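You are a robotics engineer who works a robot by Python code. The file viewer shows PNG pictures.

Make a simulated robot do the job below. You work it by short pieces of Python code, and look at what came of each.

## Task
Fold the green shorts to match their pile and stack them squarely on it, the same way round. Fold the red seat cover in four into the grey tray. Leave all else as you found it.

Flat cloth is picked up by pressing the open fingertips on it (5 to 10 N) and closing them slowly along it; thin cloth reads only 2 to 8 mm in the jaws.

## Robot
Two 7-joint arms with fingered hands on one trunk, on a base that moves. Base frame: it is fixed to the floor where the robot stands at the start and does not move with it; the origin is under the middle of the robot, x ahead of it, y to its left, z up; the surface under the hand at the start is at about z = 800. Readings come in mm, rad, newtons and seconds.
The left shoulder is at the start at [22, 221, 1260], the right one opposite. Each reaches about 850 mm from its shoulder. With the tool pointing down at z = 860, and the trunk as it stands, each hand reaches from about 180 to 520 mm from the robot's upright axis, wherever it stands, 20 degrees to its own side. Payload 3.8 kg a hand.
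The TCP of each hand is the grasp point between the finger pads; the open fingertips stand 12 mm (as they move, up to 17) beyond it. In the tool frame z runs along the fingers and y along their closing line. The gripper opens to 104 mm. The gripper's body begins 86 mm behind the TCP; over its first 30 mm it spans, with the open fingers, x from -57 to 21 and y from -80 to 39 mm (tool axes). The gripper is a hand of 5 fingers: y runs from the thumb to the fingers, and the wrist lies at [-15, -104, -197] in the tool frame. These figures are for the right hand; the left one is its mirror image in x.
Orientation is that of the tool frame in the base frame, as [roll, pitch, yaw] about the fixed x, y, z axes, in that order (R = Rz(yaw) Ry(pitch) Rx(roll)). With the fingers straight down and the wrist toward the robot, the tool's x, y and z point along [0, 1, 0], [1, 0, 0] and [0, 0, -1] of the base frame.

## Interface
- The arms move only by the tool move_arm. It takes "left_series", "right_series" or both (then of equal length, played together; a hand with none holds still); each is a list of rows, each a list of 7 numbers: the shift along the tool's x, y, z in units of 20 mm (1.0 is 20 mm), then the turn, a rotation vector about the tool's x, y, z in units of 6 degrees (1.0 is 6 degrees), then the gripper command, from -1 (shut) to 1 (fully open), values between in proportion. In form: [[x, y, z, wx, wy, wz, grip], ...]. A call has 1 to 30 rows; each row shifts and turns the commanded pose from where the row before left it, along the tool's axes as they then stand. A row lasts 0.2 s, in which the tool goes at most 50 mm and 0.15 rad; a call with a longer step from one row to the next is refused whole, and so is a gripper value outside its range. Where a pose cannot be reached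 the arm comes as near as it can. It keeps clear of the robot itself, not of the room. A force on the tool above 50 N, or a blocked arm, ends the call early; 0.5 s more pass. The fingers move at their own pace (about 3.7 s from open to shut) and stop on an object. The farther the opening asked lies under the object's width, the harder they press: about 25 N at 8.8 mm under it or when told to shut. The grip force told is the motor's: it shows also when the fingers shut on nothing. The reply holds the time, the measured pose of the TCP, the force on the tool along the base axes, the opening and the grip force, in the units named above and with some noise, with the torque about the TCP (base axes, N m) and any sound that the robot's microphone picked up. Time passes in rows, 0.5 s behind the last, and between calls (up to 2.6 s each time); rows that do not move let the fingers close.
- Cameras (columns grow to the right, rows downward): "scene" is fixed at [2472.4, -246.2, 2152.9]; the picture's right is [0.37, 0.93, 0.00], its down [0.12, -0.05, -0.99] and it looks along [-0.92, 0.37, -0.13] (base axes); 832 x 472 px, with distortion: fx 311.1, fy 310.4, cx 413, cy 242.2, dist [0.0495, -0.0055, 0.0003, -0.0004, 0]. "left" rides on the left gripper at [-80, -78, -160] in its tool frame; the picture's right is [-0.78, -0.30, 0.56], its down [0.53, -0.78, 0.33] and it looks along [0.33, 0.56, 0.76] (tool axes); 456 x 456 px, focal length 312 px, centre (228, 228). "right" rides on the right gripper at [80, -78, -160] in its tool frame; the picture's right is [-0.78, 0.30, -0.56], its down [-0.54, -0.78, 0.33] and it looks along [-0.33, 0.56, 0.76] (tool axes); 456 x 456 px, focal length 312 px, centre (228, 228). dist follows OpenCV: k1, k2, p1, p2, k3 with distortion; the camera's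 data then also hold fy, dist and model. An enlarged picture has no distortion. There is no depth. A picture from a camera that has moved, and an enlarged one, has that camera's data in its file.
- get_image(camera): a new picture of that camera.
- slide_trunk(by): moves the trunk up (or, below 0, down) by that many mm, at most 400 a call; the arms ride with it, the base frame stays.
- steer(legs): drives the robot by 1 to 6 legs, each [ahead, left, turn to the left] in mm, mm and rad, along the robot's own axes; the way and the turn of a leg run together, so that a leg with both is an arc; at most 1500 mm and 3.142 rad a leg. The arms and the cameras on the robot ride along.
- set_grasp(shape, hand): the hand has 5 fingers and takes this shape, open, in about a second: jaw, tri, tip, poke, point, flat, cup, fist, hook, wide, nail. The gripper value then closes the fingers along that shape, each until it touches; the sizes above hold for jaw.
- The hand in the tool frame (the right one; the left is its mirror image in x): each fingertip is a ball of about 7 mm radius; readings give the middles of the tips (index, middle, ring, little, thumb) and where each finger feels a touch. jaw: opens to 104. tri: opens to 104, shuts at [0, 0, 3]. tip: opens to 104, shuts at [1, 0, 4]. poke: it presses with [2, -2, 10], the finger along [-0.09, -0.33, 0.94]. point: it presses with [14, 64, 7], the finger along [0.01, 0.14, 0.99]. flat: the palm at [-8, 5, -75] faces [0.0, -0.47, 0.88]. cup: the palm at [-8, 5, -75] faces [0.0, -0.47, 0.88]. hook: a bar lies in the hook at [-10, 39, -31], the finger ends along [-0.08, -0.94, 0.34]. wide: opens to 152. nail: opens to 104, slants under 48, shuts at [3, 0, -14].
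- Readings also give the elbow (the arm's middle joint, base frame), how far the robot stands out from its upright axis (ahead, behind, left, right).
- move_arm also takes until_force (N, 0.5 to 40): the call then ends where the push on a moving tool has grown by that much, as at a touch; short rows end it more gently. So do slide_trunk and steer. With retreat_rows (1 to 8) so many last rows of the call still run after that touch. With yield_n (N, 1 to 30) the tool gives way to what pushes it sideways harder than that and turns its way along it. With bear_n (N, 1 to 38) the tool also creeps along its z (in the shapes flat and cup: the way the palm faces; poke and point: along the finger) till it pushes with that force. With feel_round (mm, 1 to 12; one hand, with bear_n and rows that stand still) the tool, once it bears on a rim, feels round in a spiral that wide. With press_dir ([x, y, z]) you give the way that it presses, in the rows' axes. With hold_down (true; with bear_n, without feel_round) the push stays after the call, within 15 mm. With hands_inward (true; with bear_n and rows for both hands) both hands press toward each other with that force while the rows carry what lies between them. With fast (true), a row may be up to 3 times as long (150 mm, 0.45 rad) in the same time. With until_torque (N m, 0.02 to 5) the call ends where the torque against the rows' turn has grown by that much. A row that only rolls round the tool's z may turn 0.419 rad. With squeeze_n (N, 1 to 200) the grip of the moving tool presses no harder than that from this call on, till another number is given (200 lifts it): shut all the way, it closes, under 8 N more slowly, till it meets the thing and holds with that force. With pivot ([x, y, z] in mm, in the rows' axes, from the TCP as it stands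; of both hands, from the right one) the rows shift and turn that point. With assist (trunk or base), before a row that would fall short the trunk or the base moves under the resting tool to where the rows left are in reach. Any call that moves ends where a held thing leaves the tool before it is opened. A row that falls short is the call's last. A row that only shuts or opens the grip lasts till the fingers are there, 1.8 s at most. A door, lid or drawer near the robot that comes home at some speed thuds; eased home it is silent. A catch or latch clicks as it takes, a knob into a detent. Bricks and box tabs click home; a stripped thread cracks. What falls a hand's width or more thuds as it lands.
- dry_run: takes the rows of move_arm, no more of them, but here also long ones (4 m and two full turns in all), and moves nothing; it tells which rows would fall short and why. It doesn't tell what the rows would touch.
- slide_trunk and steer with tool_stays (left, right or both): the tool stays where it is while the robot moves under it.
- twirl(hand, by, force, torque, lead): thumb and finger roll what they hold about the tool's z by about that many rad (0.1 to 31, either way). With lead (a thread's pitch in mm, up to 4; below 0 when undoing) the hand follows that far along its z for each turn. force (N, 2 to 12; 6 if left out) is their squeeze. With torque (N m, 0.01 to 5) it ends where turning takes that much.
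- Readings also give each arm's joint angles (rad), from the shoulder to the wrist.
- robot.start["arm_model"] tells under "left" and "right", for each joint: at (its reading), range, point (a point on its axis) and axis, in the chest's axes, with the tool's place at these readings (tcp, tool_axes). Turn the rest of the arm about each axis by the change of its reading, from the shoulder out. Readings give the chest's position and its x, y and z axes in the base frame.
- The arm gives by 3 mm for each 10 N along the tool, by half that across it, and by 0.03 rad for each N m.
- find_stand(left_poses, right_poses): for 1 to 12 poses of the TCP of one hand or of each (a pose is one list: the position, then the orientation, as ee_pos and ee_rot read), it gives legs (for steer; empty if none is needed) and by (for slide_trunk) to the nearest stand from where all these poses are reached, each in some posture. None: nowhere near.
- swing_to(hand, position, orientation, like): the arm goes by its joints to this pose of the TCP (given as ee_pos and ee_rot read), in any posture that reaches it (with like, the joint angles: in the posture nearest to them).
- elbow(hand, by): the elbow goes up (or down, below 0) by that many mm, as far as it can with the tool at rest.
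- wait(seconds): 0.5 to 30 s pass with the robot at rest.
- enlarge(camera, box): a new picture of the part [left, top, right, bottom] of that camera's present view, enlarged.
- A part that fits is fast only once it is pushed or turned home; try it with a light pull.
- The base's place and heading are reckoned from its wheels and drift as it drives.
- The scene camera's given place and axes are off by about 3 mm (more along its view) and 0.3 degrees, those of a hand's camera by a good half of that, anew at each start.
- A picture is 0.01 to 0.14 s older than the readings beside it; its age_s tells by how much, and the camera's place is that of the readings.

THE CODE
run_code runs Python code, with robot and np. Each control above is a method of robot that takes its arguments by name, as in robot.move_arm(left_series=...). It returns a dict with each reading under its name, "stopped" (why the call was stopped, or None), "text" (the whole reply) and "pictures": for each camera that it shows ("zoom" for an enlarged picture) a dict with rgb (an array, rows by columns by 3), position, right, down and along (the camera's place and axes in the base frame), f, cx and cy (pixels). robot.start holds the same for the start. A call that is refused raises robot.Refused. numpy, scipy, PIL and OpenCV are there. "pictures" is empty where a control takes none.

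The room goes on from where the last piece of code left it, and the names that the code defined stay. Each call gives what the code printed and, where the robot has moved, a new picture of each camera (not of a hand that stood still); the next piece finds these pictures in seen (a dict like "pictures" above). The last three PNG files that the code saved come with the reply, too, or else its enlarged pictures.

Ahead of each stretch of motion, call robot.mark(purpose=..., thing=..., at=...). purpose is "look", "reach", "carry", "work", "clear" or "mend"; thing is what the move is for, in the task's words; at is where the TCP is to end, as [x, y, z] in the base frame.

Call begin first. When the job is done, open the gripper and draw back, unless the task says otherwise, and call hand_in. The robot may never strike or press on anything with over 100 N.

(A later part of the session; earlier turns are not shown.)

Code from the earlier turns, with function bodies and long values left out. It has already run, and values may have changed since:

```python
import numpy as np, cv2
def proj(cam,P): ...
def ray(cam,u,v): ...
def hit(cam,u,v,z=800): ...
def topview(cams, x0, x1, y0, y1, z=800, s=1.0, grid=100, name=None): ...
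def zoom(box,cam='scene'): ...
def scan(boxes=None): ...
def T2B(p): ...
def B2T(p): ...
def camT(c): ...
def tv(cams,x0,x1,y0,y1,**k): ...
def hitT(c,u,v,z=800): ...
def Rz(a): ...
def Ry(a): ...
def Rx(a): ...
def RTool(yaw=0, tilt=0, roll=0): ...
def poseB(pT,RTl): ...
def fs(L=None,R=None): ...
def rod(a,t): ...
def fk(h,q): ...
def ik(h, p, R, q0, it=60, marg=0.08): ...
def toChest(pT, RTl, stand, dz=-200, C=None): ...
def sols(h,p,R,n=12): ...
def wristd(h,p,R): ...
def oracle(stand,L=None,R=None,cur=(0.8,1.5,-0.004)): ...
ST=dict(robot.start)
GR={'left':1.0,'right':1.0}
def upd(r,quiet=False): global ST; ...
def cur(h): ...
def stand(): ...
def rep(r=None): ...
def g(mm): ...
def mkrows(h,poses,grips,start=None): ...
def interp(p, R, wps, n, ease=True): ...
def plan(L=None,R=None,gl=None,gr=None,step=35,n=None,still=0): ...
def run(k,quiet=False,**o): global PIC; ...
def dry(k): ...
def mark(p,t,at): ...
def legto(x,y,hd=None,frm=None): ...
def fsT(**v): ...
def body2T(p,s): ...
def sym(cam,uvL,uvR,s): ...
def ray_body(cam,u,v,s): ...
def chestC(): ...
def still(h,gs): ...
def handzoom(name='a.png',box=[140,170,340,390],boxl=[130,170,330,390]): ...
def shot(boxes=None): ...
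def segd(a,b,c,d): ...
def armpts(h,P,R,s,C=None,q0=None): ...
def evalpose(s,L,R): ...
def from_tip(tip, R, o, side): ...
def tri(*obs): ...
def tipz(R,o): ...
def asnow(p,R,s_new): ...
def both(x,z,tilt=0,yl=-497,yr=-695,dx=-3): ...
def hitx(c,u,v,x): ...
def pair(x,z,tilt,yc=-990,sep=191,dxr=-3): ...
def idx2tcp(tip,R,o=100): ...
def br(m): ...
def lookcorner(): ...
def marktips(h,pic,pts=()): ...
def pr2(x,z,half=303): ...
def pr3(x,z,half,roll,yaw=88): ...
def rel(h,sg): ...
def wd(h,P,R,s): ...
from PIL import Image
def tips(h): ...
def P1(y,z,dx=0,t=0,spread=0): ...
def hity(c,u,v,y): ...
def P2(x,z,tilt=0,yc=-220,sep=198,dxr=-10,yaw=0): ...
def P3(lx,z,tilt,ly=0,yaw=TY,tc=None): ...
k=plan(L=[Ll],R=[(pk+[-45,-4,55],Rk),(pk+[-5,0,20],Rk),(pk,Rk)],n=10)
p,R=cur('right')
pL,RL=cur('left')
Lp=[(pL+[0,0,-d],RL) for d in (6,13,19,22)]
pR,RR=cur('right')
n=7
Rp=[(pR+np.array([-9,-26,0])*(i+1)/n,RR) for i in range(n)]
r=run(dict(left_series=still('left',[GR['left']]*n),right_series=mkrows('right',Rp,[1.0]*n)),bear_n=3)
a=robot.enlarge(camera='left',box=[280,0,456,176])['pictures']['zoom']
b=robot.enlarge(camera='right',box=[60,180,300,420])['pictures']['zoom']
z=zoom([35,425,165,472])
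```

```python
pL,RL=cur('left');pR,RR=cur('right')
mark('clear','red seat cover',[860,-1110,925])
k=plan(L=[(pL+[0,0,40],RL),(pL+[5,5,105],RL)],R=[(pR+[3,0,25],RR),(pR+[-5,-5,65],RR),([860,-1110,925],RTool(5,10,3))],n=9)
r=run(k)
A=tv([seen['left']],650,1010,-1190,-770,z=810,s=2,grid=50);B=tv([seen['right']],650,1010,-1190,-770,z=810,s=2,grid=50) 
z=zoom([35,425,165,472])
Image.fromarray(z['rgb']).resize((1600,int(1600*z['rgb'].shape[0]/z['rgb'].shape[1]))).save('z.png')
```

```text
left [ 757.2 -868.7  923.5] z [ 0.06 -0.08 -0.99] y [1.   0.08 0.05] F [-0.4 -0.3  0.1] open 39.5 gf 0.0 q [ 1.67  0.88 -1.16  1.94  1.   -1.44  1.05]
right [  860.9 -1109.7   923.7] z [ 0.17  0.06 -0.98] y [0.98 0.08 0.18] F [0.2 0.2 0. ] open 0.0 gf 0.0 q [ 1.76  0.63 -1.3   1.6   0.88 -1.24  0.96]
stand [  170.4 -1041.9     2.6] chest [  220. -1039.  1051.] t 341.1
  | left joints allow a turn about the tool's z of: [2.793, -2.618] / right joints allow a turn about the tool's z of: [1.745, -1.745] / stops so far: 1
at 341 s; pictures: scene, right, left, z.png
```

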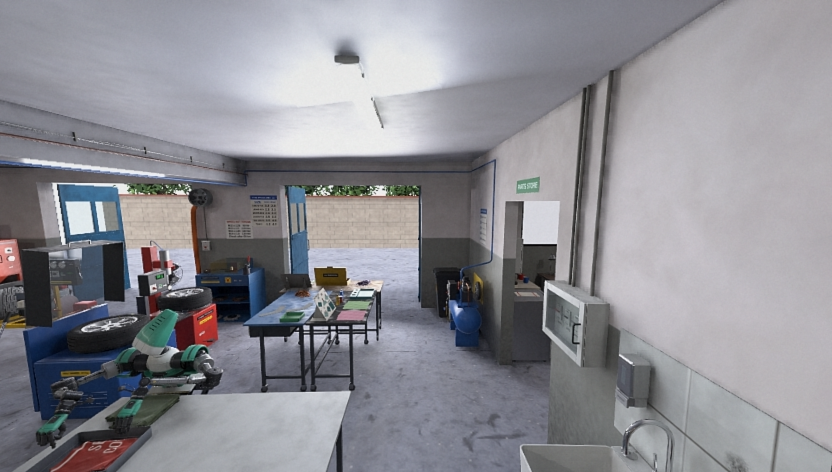

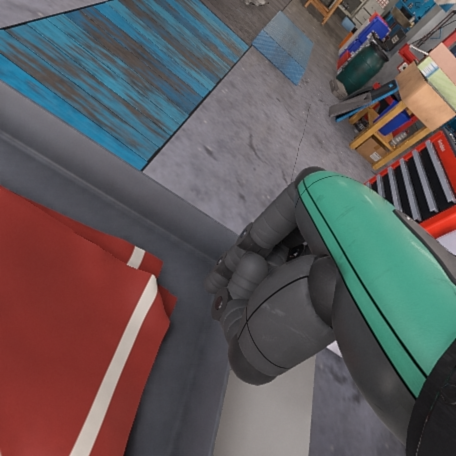

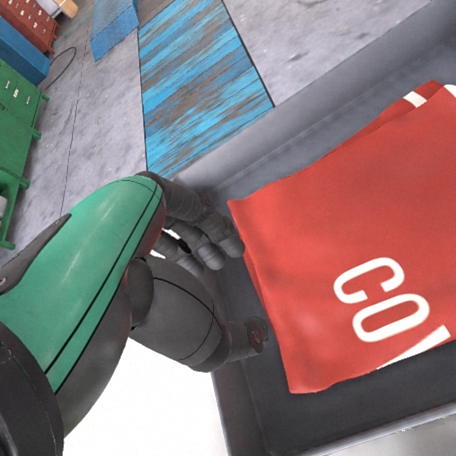

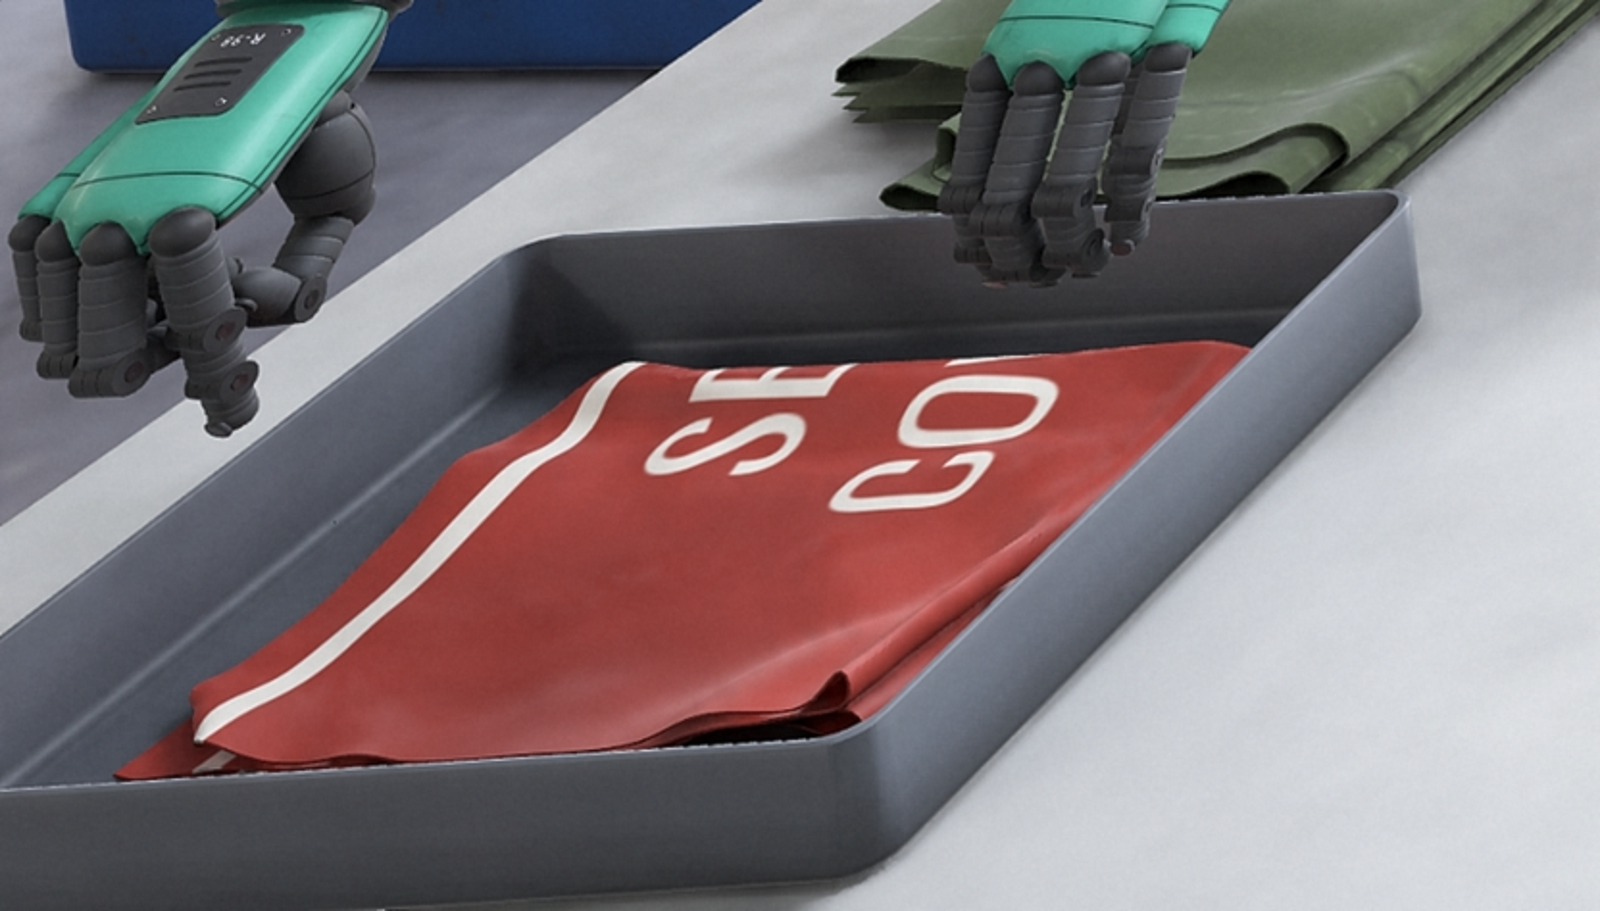

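```python
sl=robot.get_image(camera='left')['pictures']['left'];sr=robot.get_image(camera='right')['pictures']['right']
A=tv([sl],650,1010,-1190,-770,z=810,s=2,grid=50);B=tv([sr],650,1010,-1190,-770,z=810,s=2,grid=50)
Image.fromarray(np.hstack([A,B])).save('tv1.png')
uv,_=proj(camT(sr),np.array([910,-1085,810.]));print(uv)
b=robot.enlarge(camera='right',box=[int(uv[0]-55),int(uv[1]-55),int(uv[0]+55),int(uv[1]+55)])['pictures']['zoom']
a=robot.enlarge(camera='left',box=[346,60,456,170])['pictures']['zoom']
Image.fromarray(np.hstack([a['rgb'],b['rgb']])).resize((1824,912)).save('h.png')
```

```text
[150.967487   275.68595839]
at 341 s; pictures: tv1.png, h.png
```

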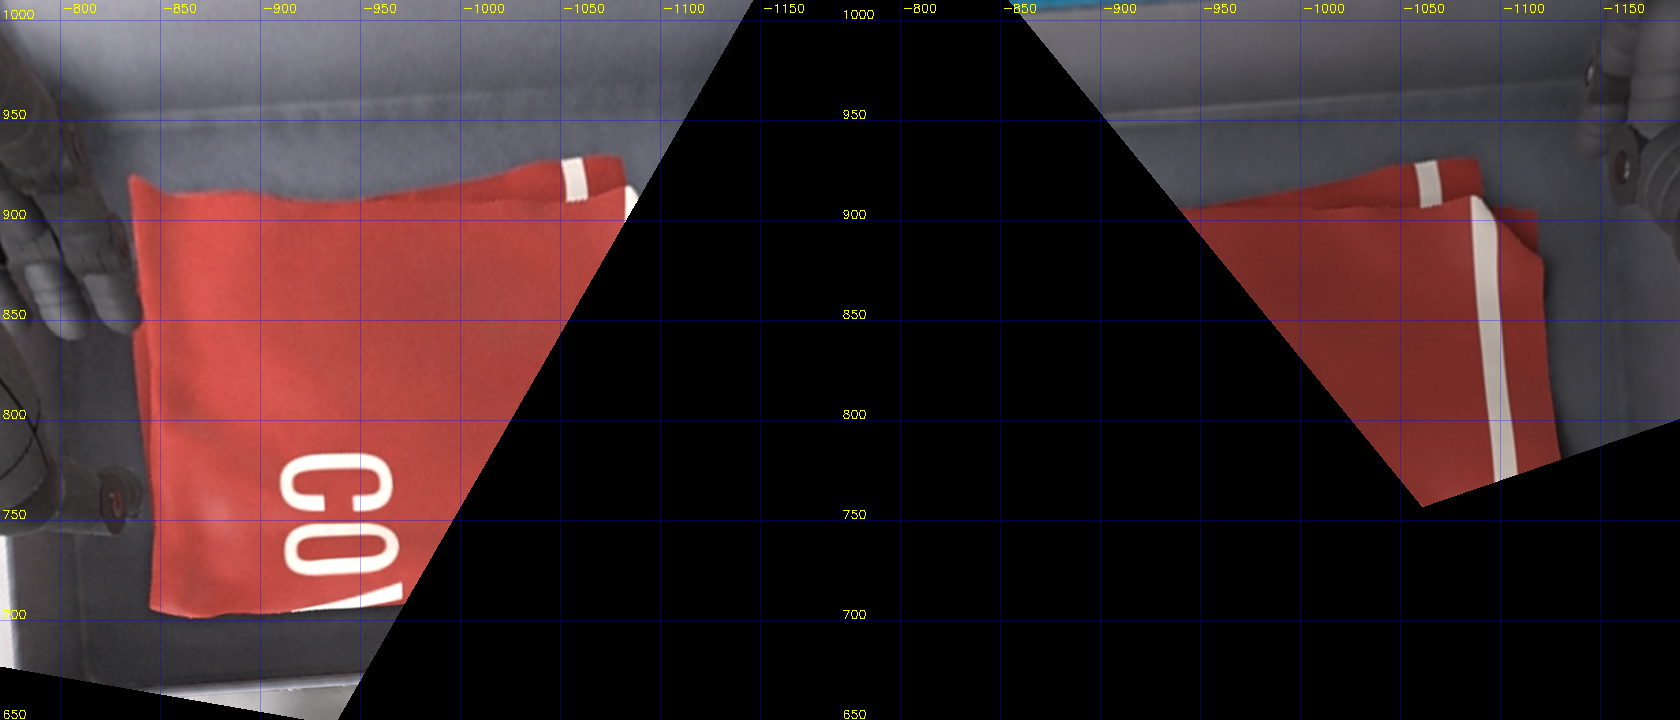

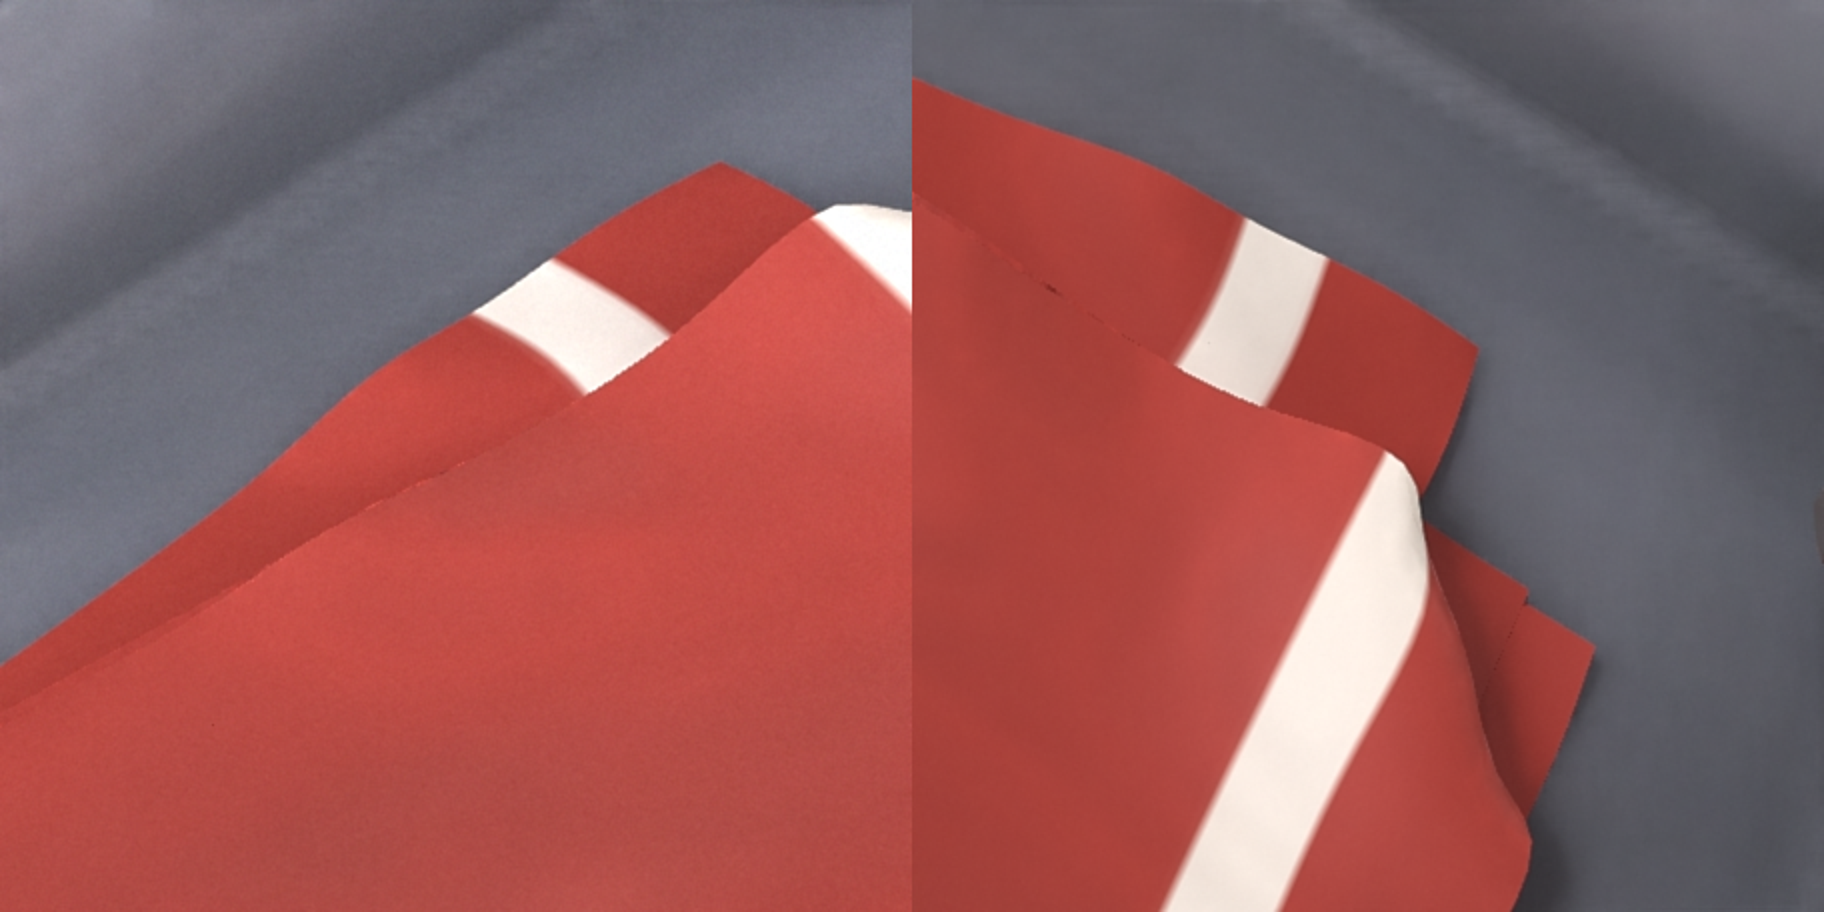

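```python
L=([575,-835,1045],RTool(3,5,-3));R=([585,-1205,1045],RTool(3,5,3))
evalpose(stand(),L,R)
mark('clear','red seat cover',R[0])
k=plan(L=[([730,-862,985],RTool(4,4,-4)),L],R=[([800,-1130,990],RTool(4,8,3)),R],gl=1.0,gr=1.0,n=12)
t=dry(k)
if 'every row' in t:
    r=run(k,quiet=True)
    r=upd(robot.set_grasp(shape='jaw',hand='right'))
```

```text
[  170. -1042.     3.] err 0.001 0.0 gap 227 qL [ 1.89  1.21 -0.84  2.41  1.49 -1.76  1.15] qR [ 1.98  1.22 -0.93  2.42  1.52 -1.73  1.16] elb [ 360. -546. 1066.] [  398. -1519.  1076.]
dry: every row is in reach
left fingertips at the last pose, as now bent (base frame): [[244.0, -1005.0, 1043.0], [249.0, -989.0, 1043.0], [255.0, -974.0, 1046.0], [260.0, -959.0, 1057.0], [194.0, -981.0, 1039.0]]
right fingertips at the last pose, as now bent (base frame): [[94.0, -1335.0, 1043.0], [81.0, -1345.0, 1092.0], [72.0, -1359.0, 1099.0], [65.0, -1370.0, 1105.0], [86.0, -1331.0, 1087.0]]
left [ 574.3 -836.2 1044.2] z [ 0.09 -0.05 -0.99] y [0.99 0.05 0.09] F [-0.  -0.4  0.2] open 95.5 gf 0.0 q [ 1.88  1.2  -0.83  2.41  1.49 -1.77  1.15]
right [  585.2 -1204.8  1046.4] z [ 0.08  0.06 -0.99] y [0.99 0.06 0.09] F [ 0.   0.4 -0.1] open 92.1 gf 0.1 q [ 1.98  1.22 -0.92  2.42  1.52 -1.73  1.15]
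stand [  170.4 -1041.9     2.6] chest [  219. -1039.  1052.] t 345.0
  | stops so far: 1
at 345 s; pictures: scene, right, left
```

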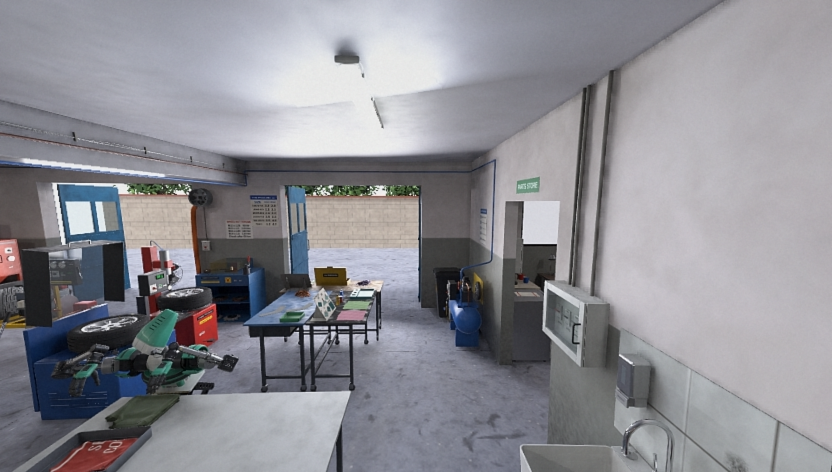

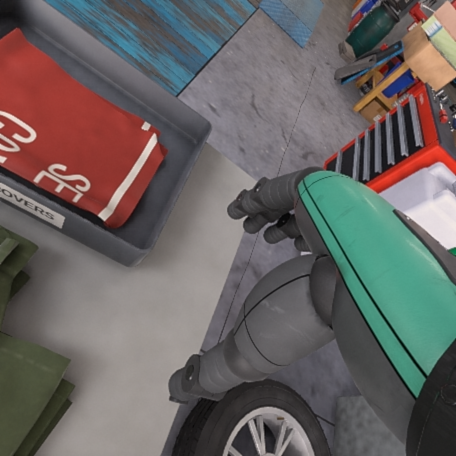

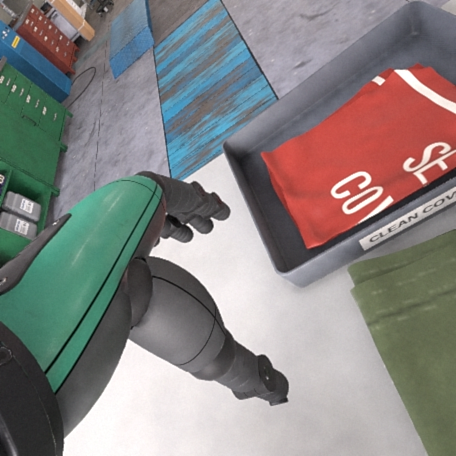

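```python
z=zoom([30,385,195,472])
Image.fromarray(z['rgb']).resize((1664,int(1664*z['rgb'].shape[0]/z['rgb'].shape[1]))).save('z.png')
z2=zoom([98,388,188,438])
Image.fromarray(z2['rgb']).resize((1500,int(1500*z2['rgb'].shape[0]/z2['rgb'].shape[1]))).save('z2.png')
A=tv([z2],300,700,-1230,-800,z=845,s=2,grid=50);B=tv([seen['left'],seen['right']],300,700,-1230,-800,z=840,s=2,grid=50)
Image.fromarray(np.hstack([A,B])).save('tv1.png')
```

```text
at 348 s; pictures: z.png, z2.png, tv1.png
```

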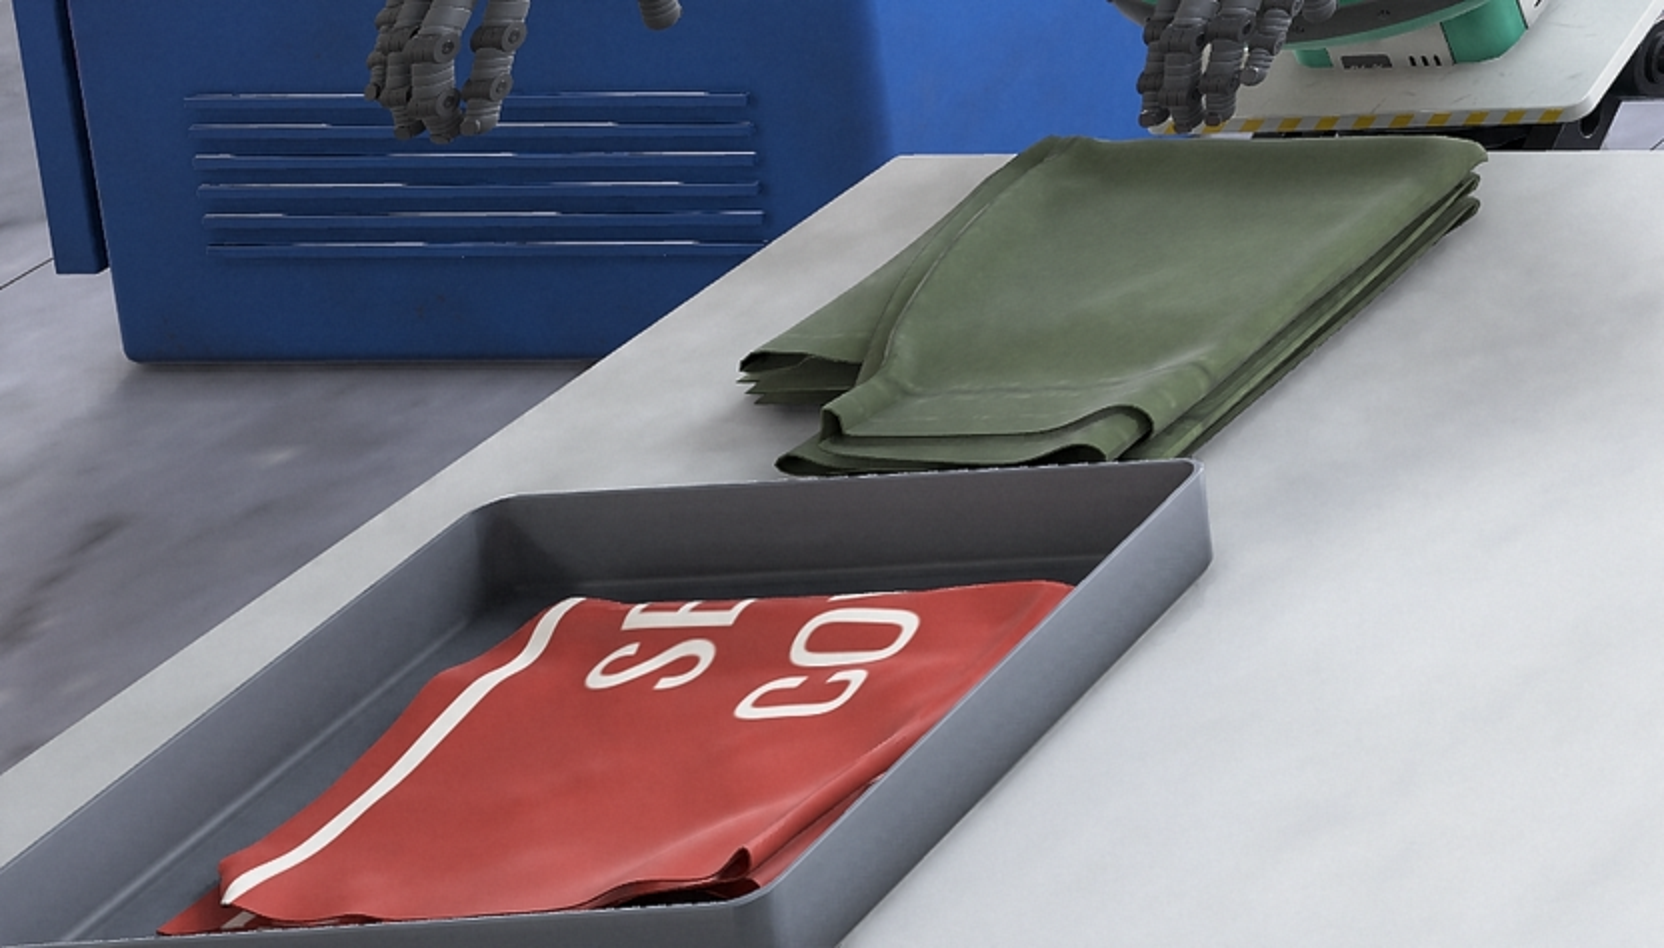

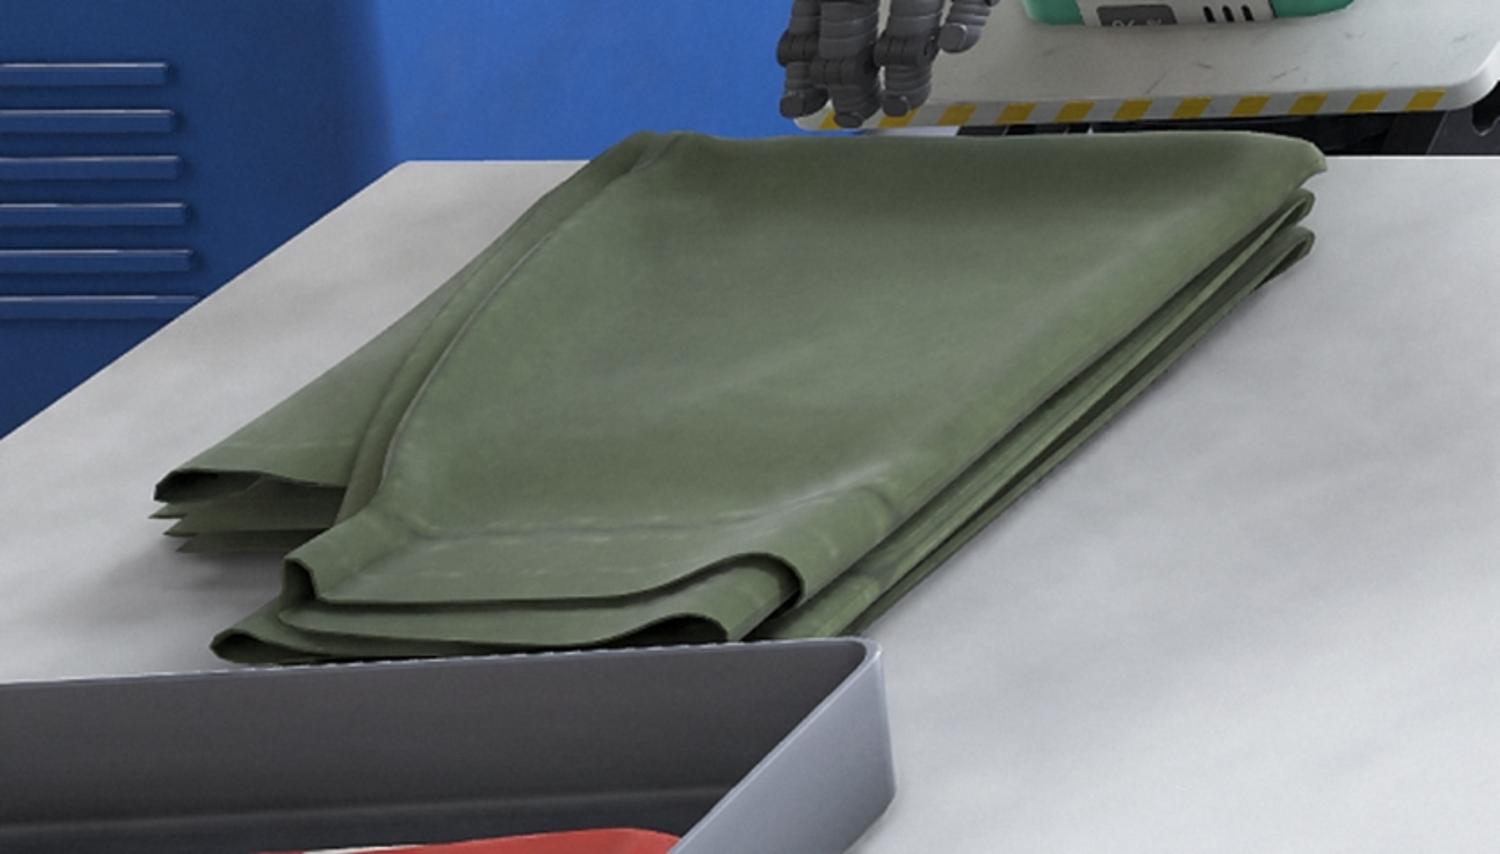

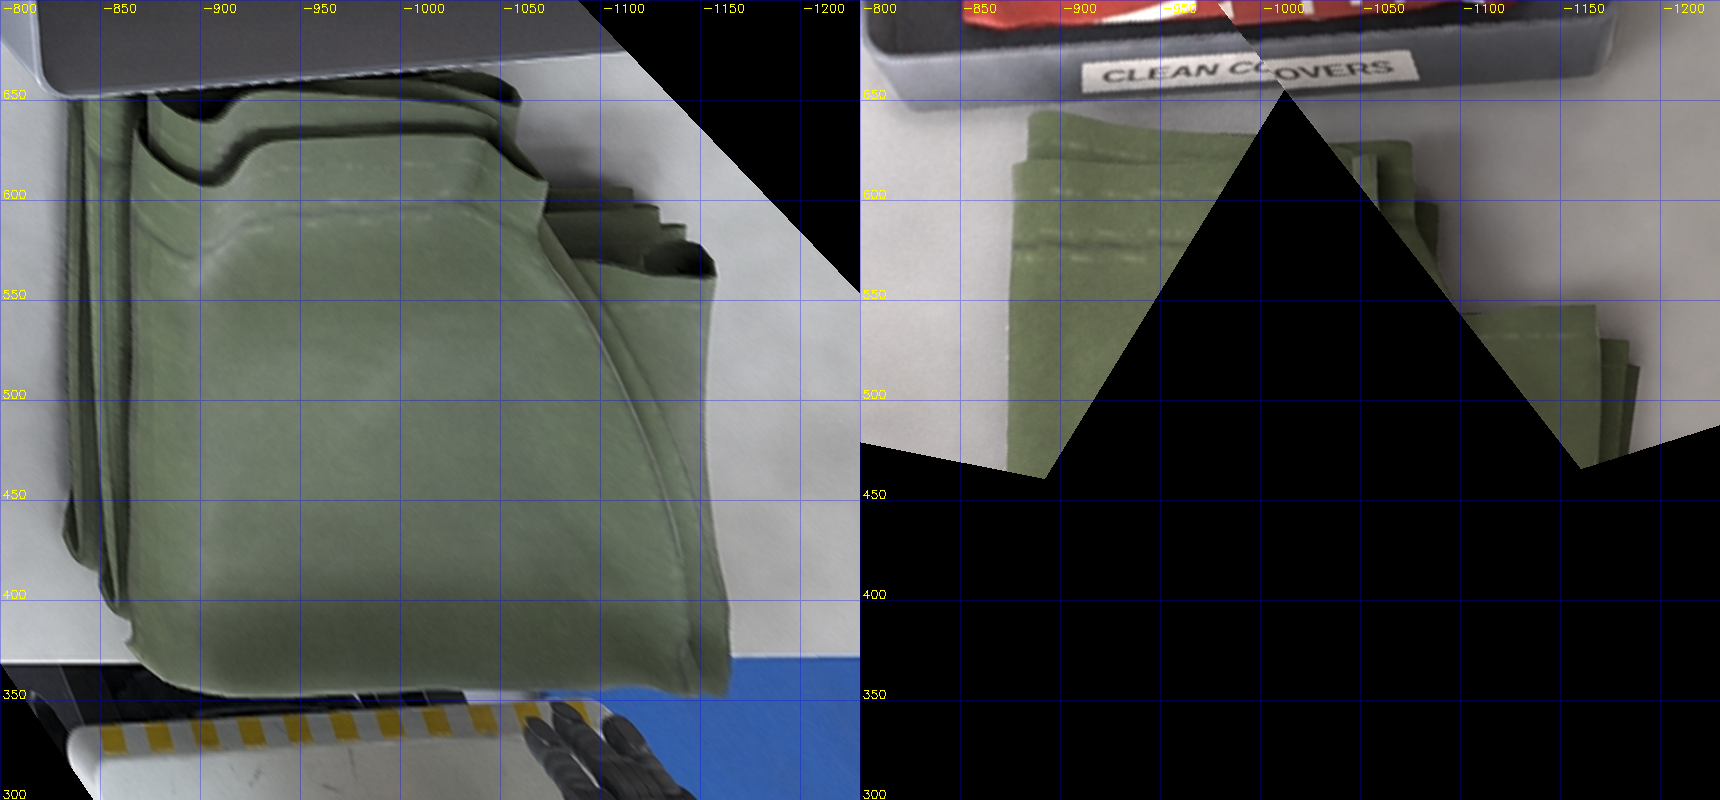

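Request:
hand_in()

```text
Handed in.
```

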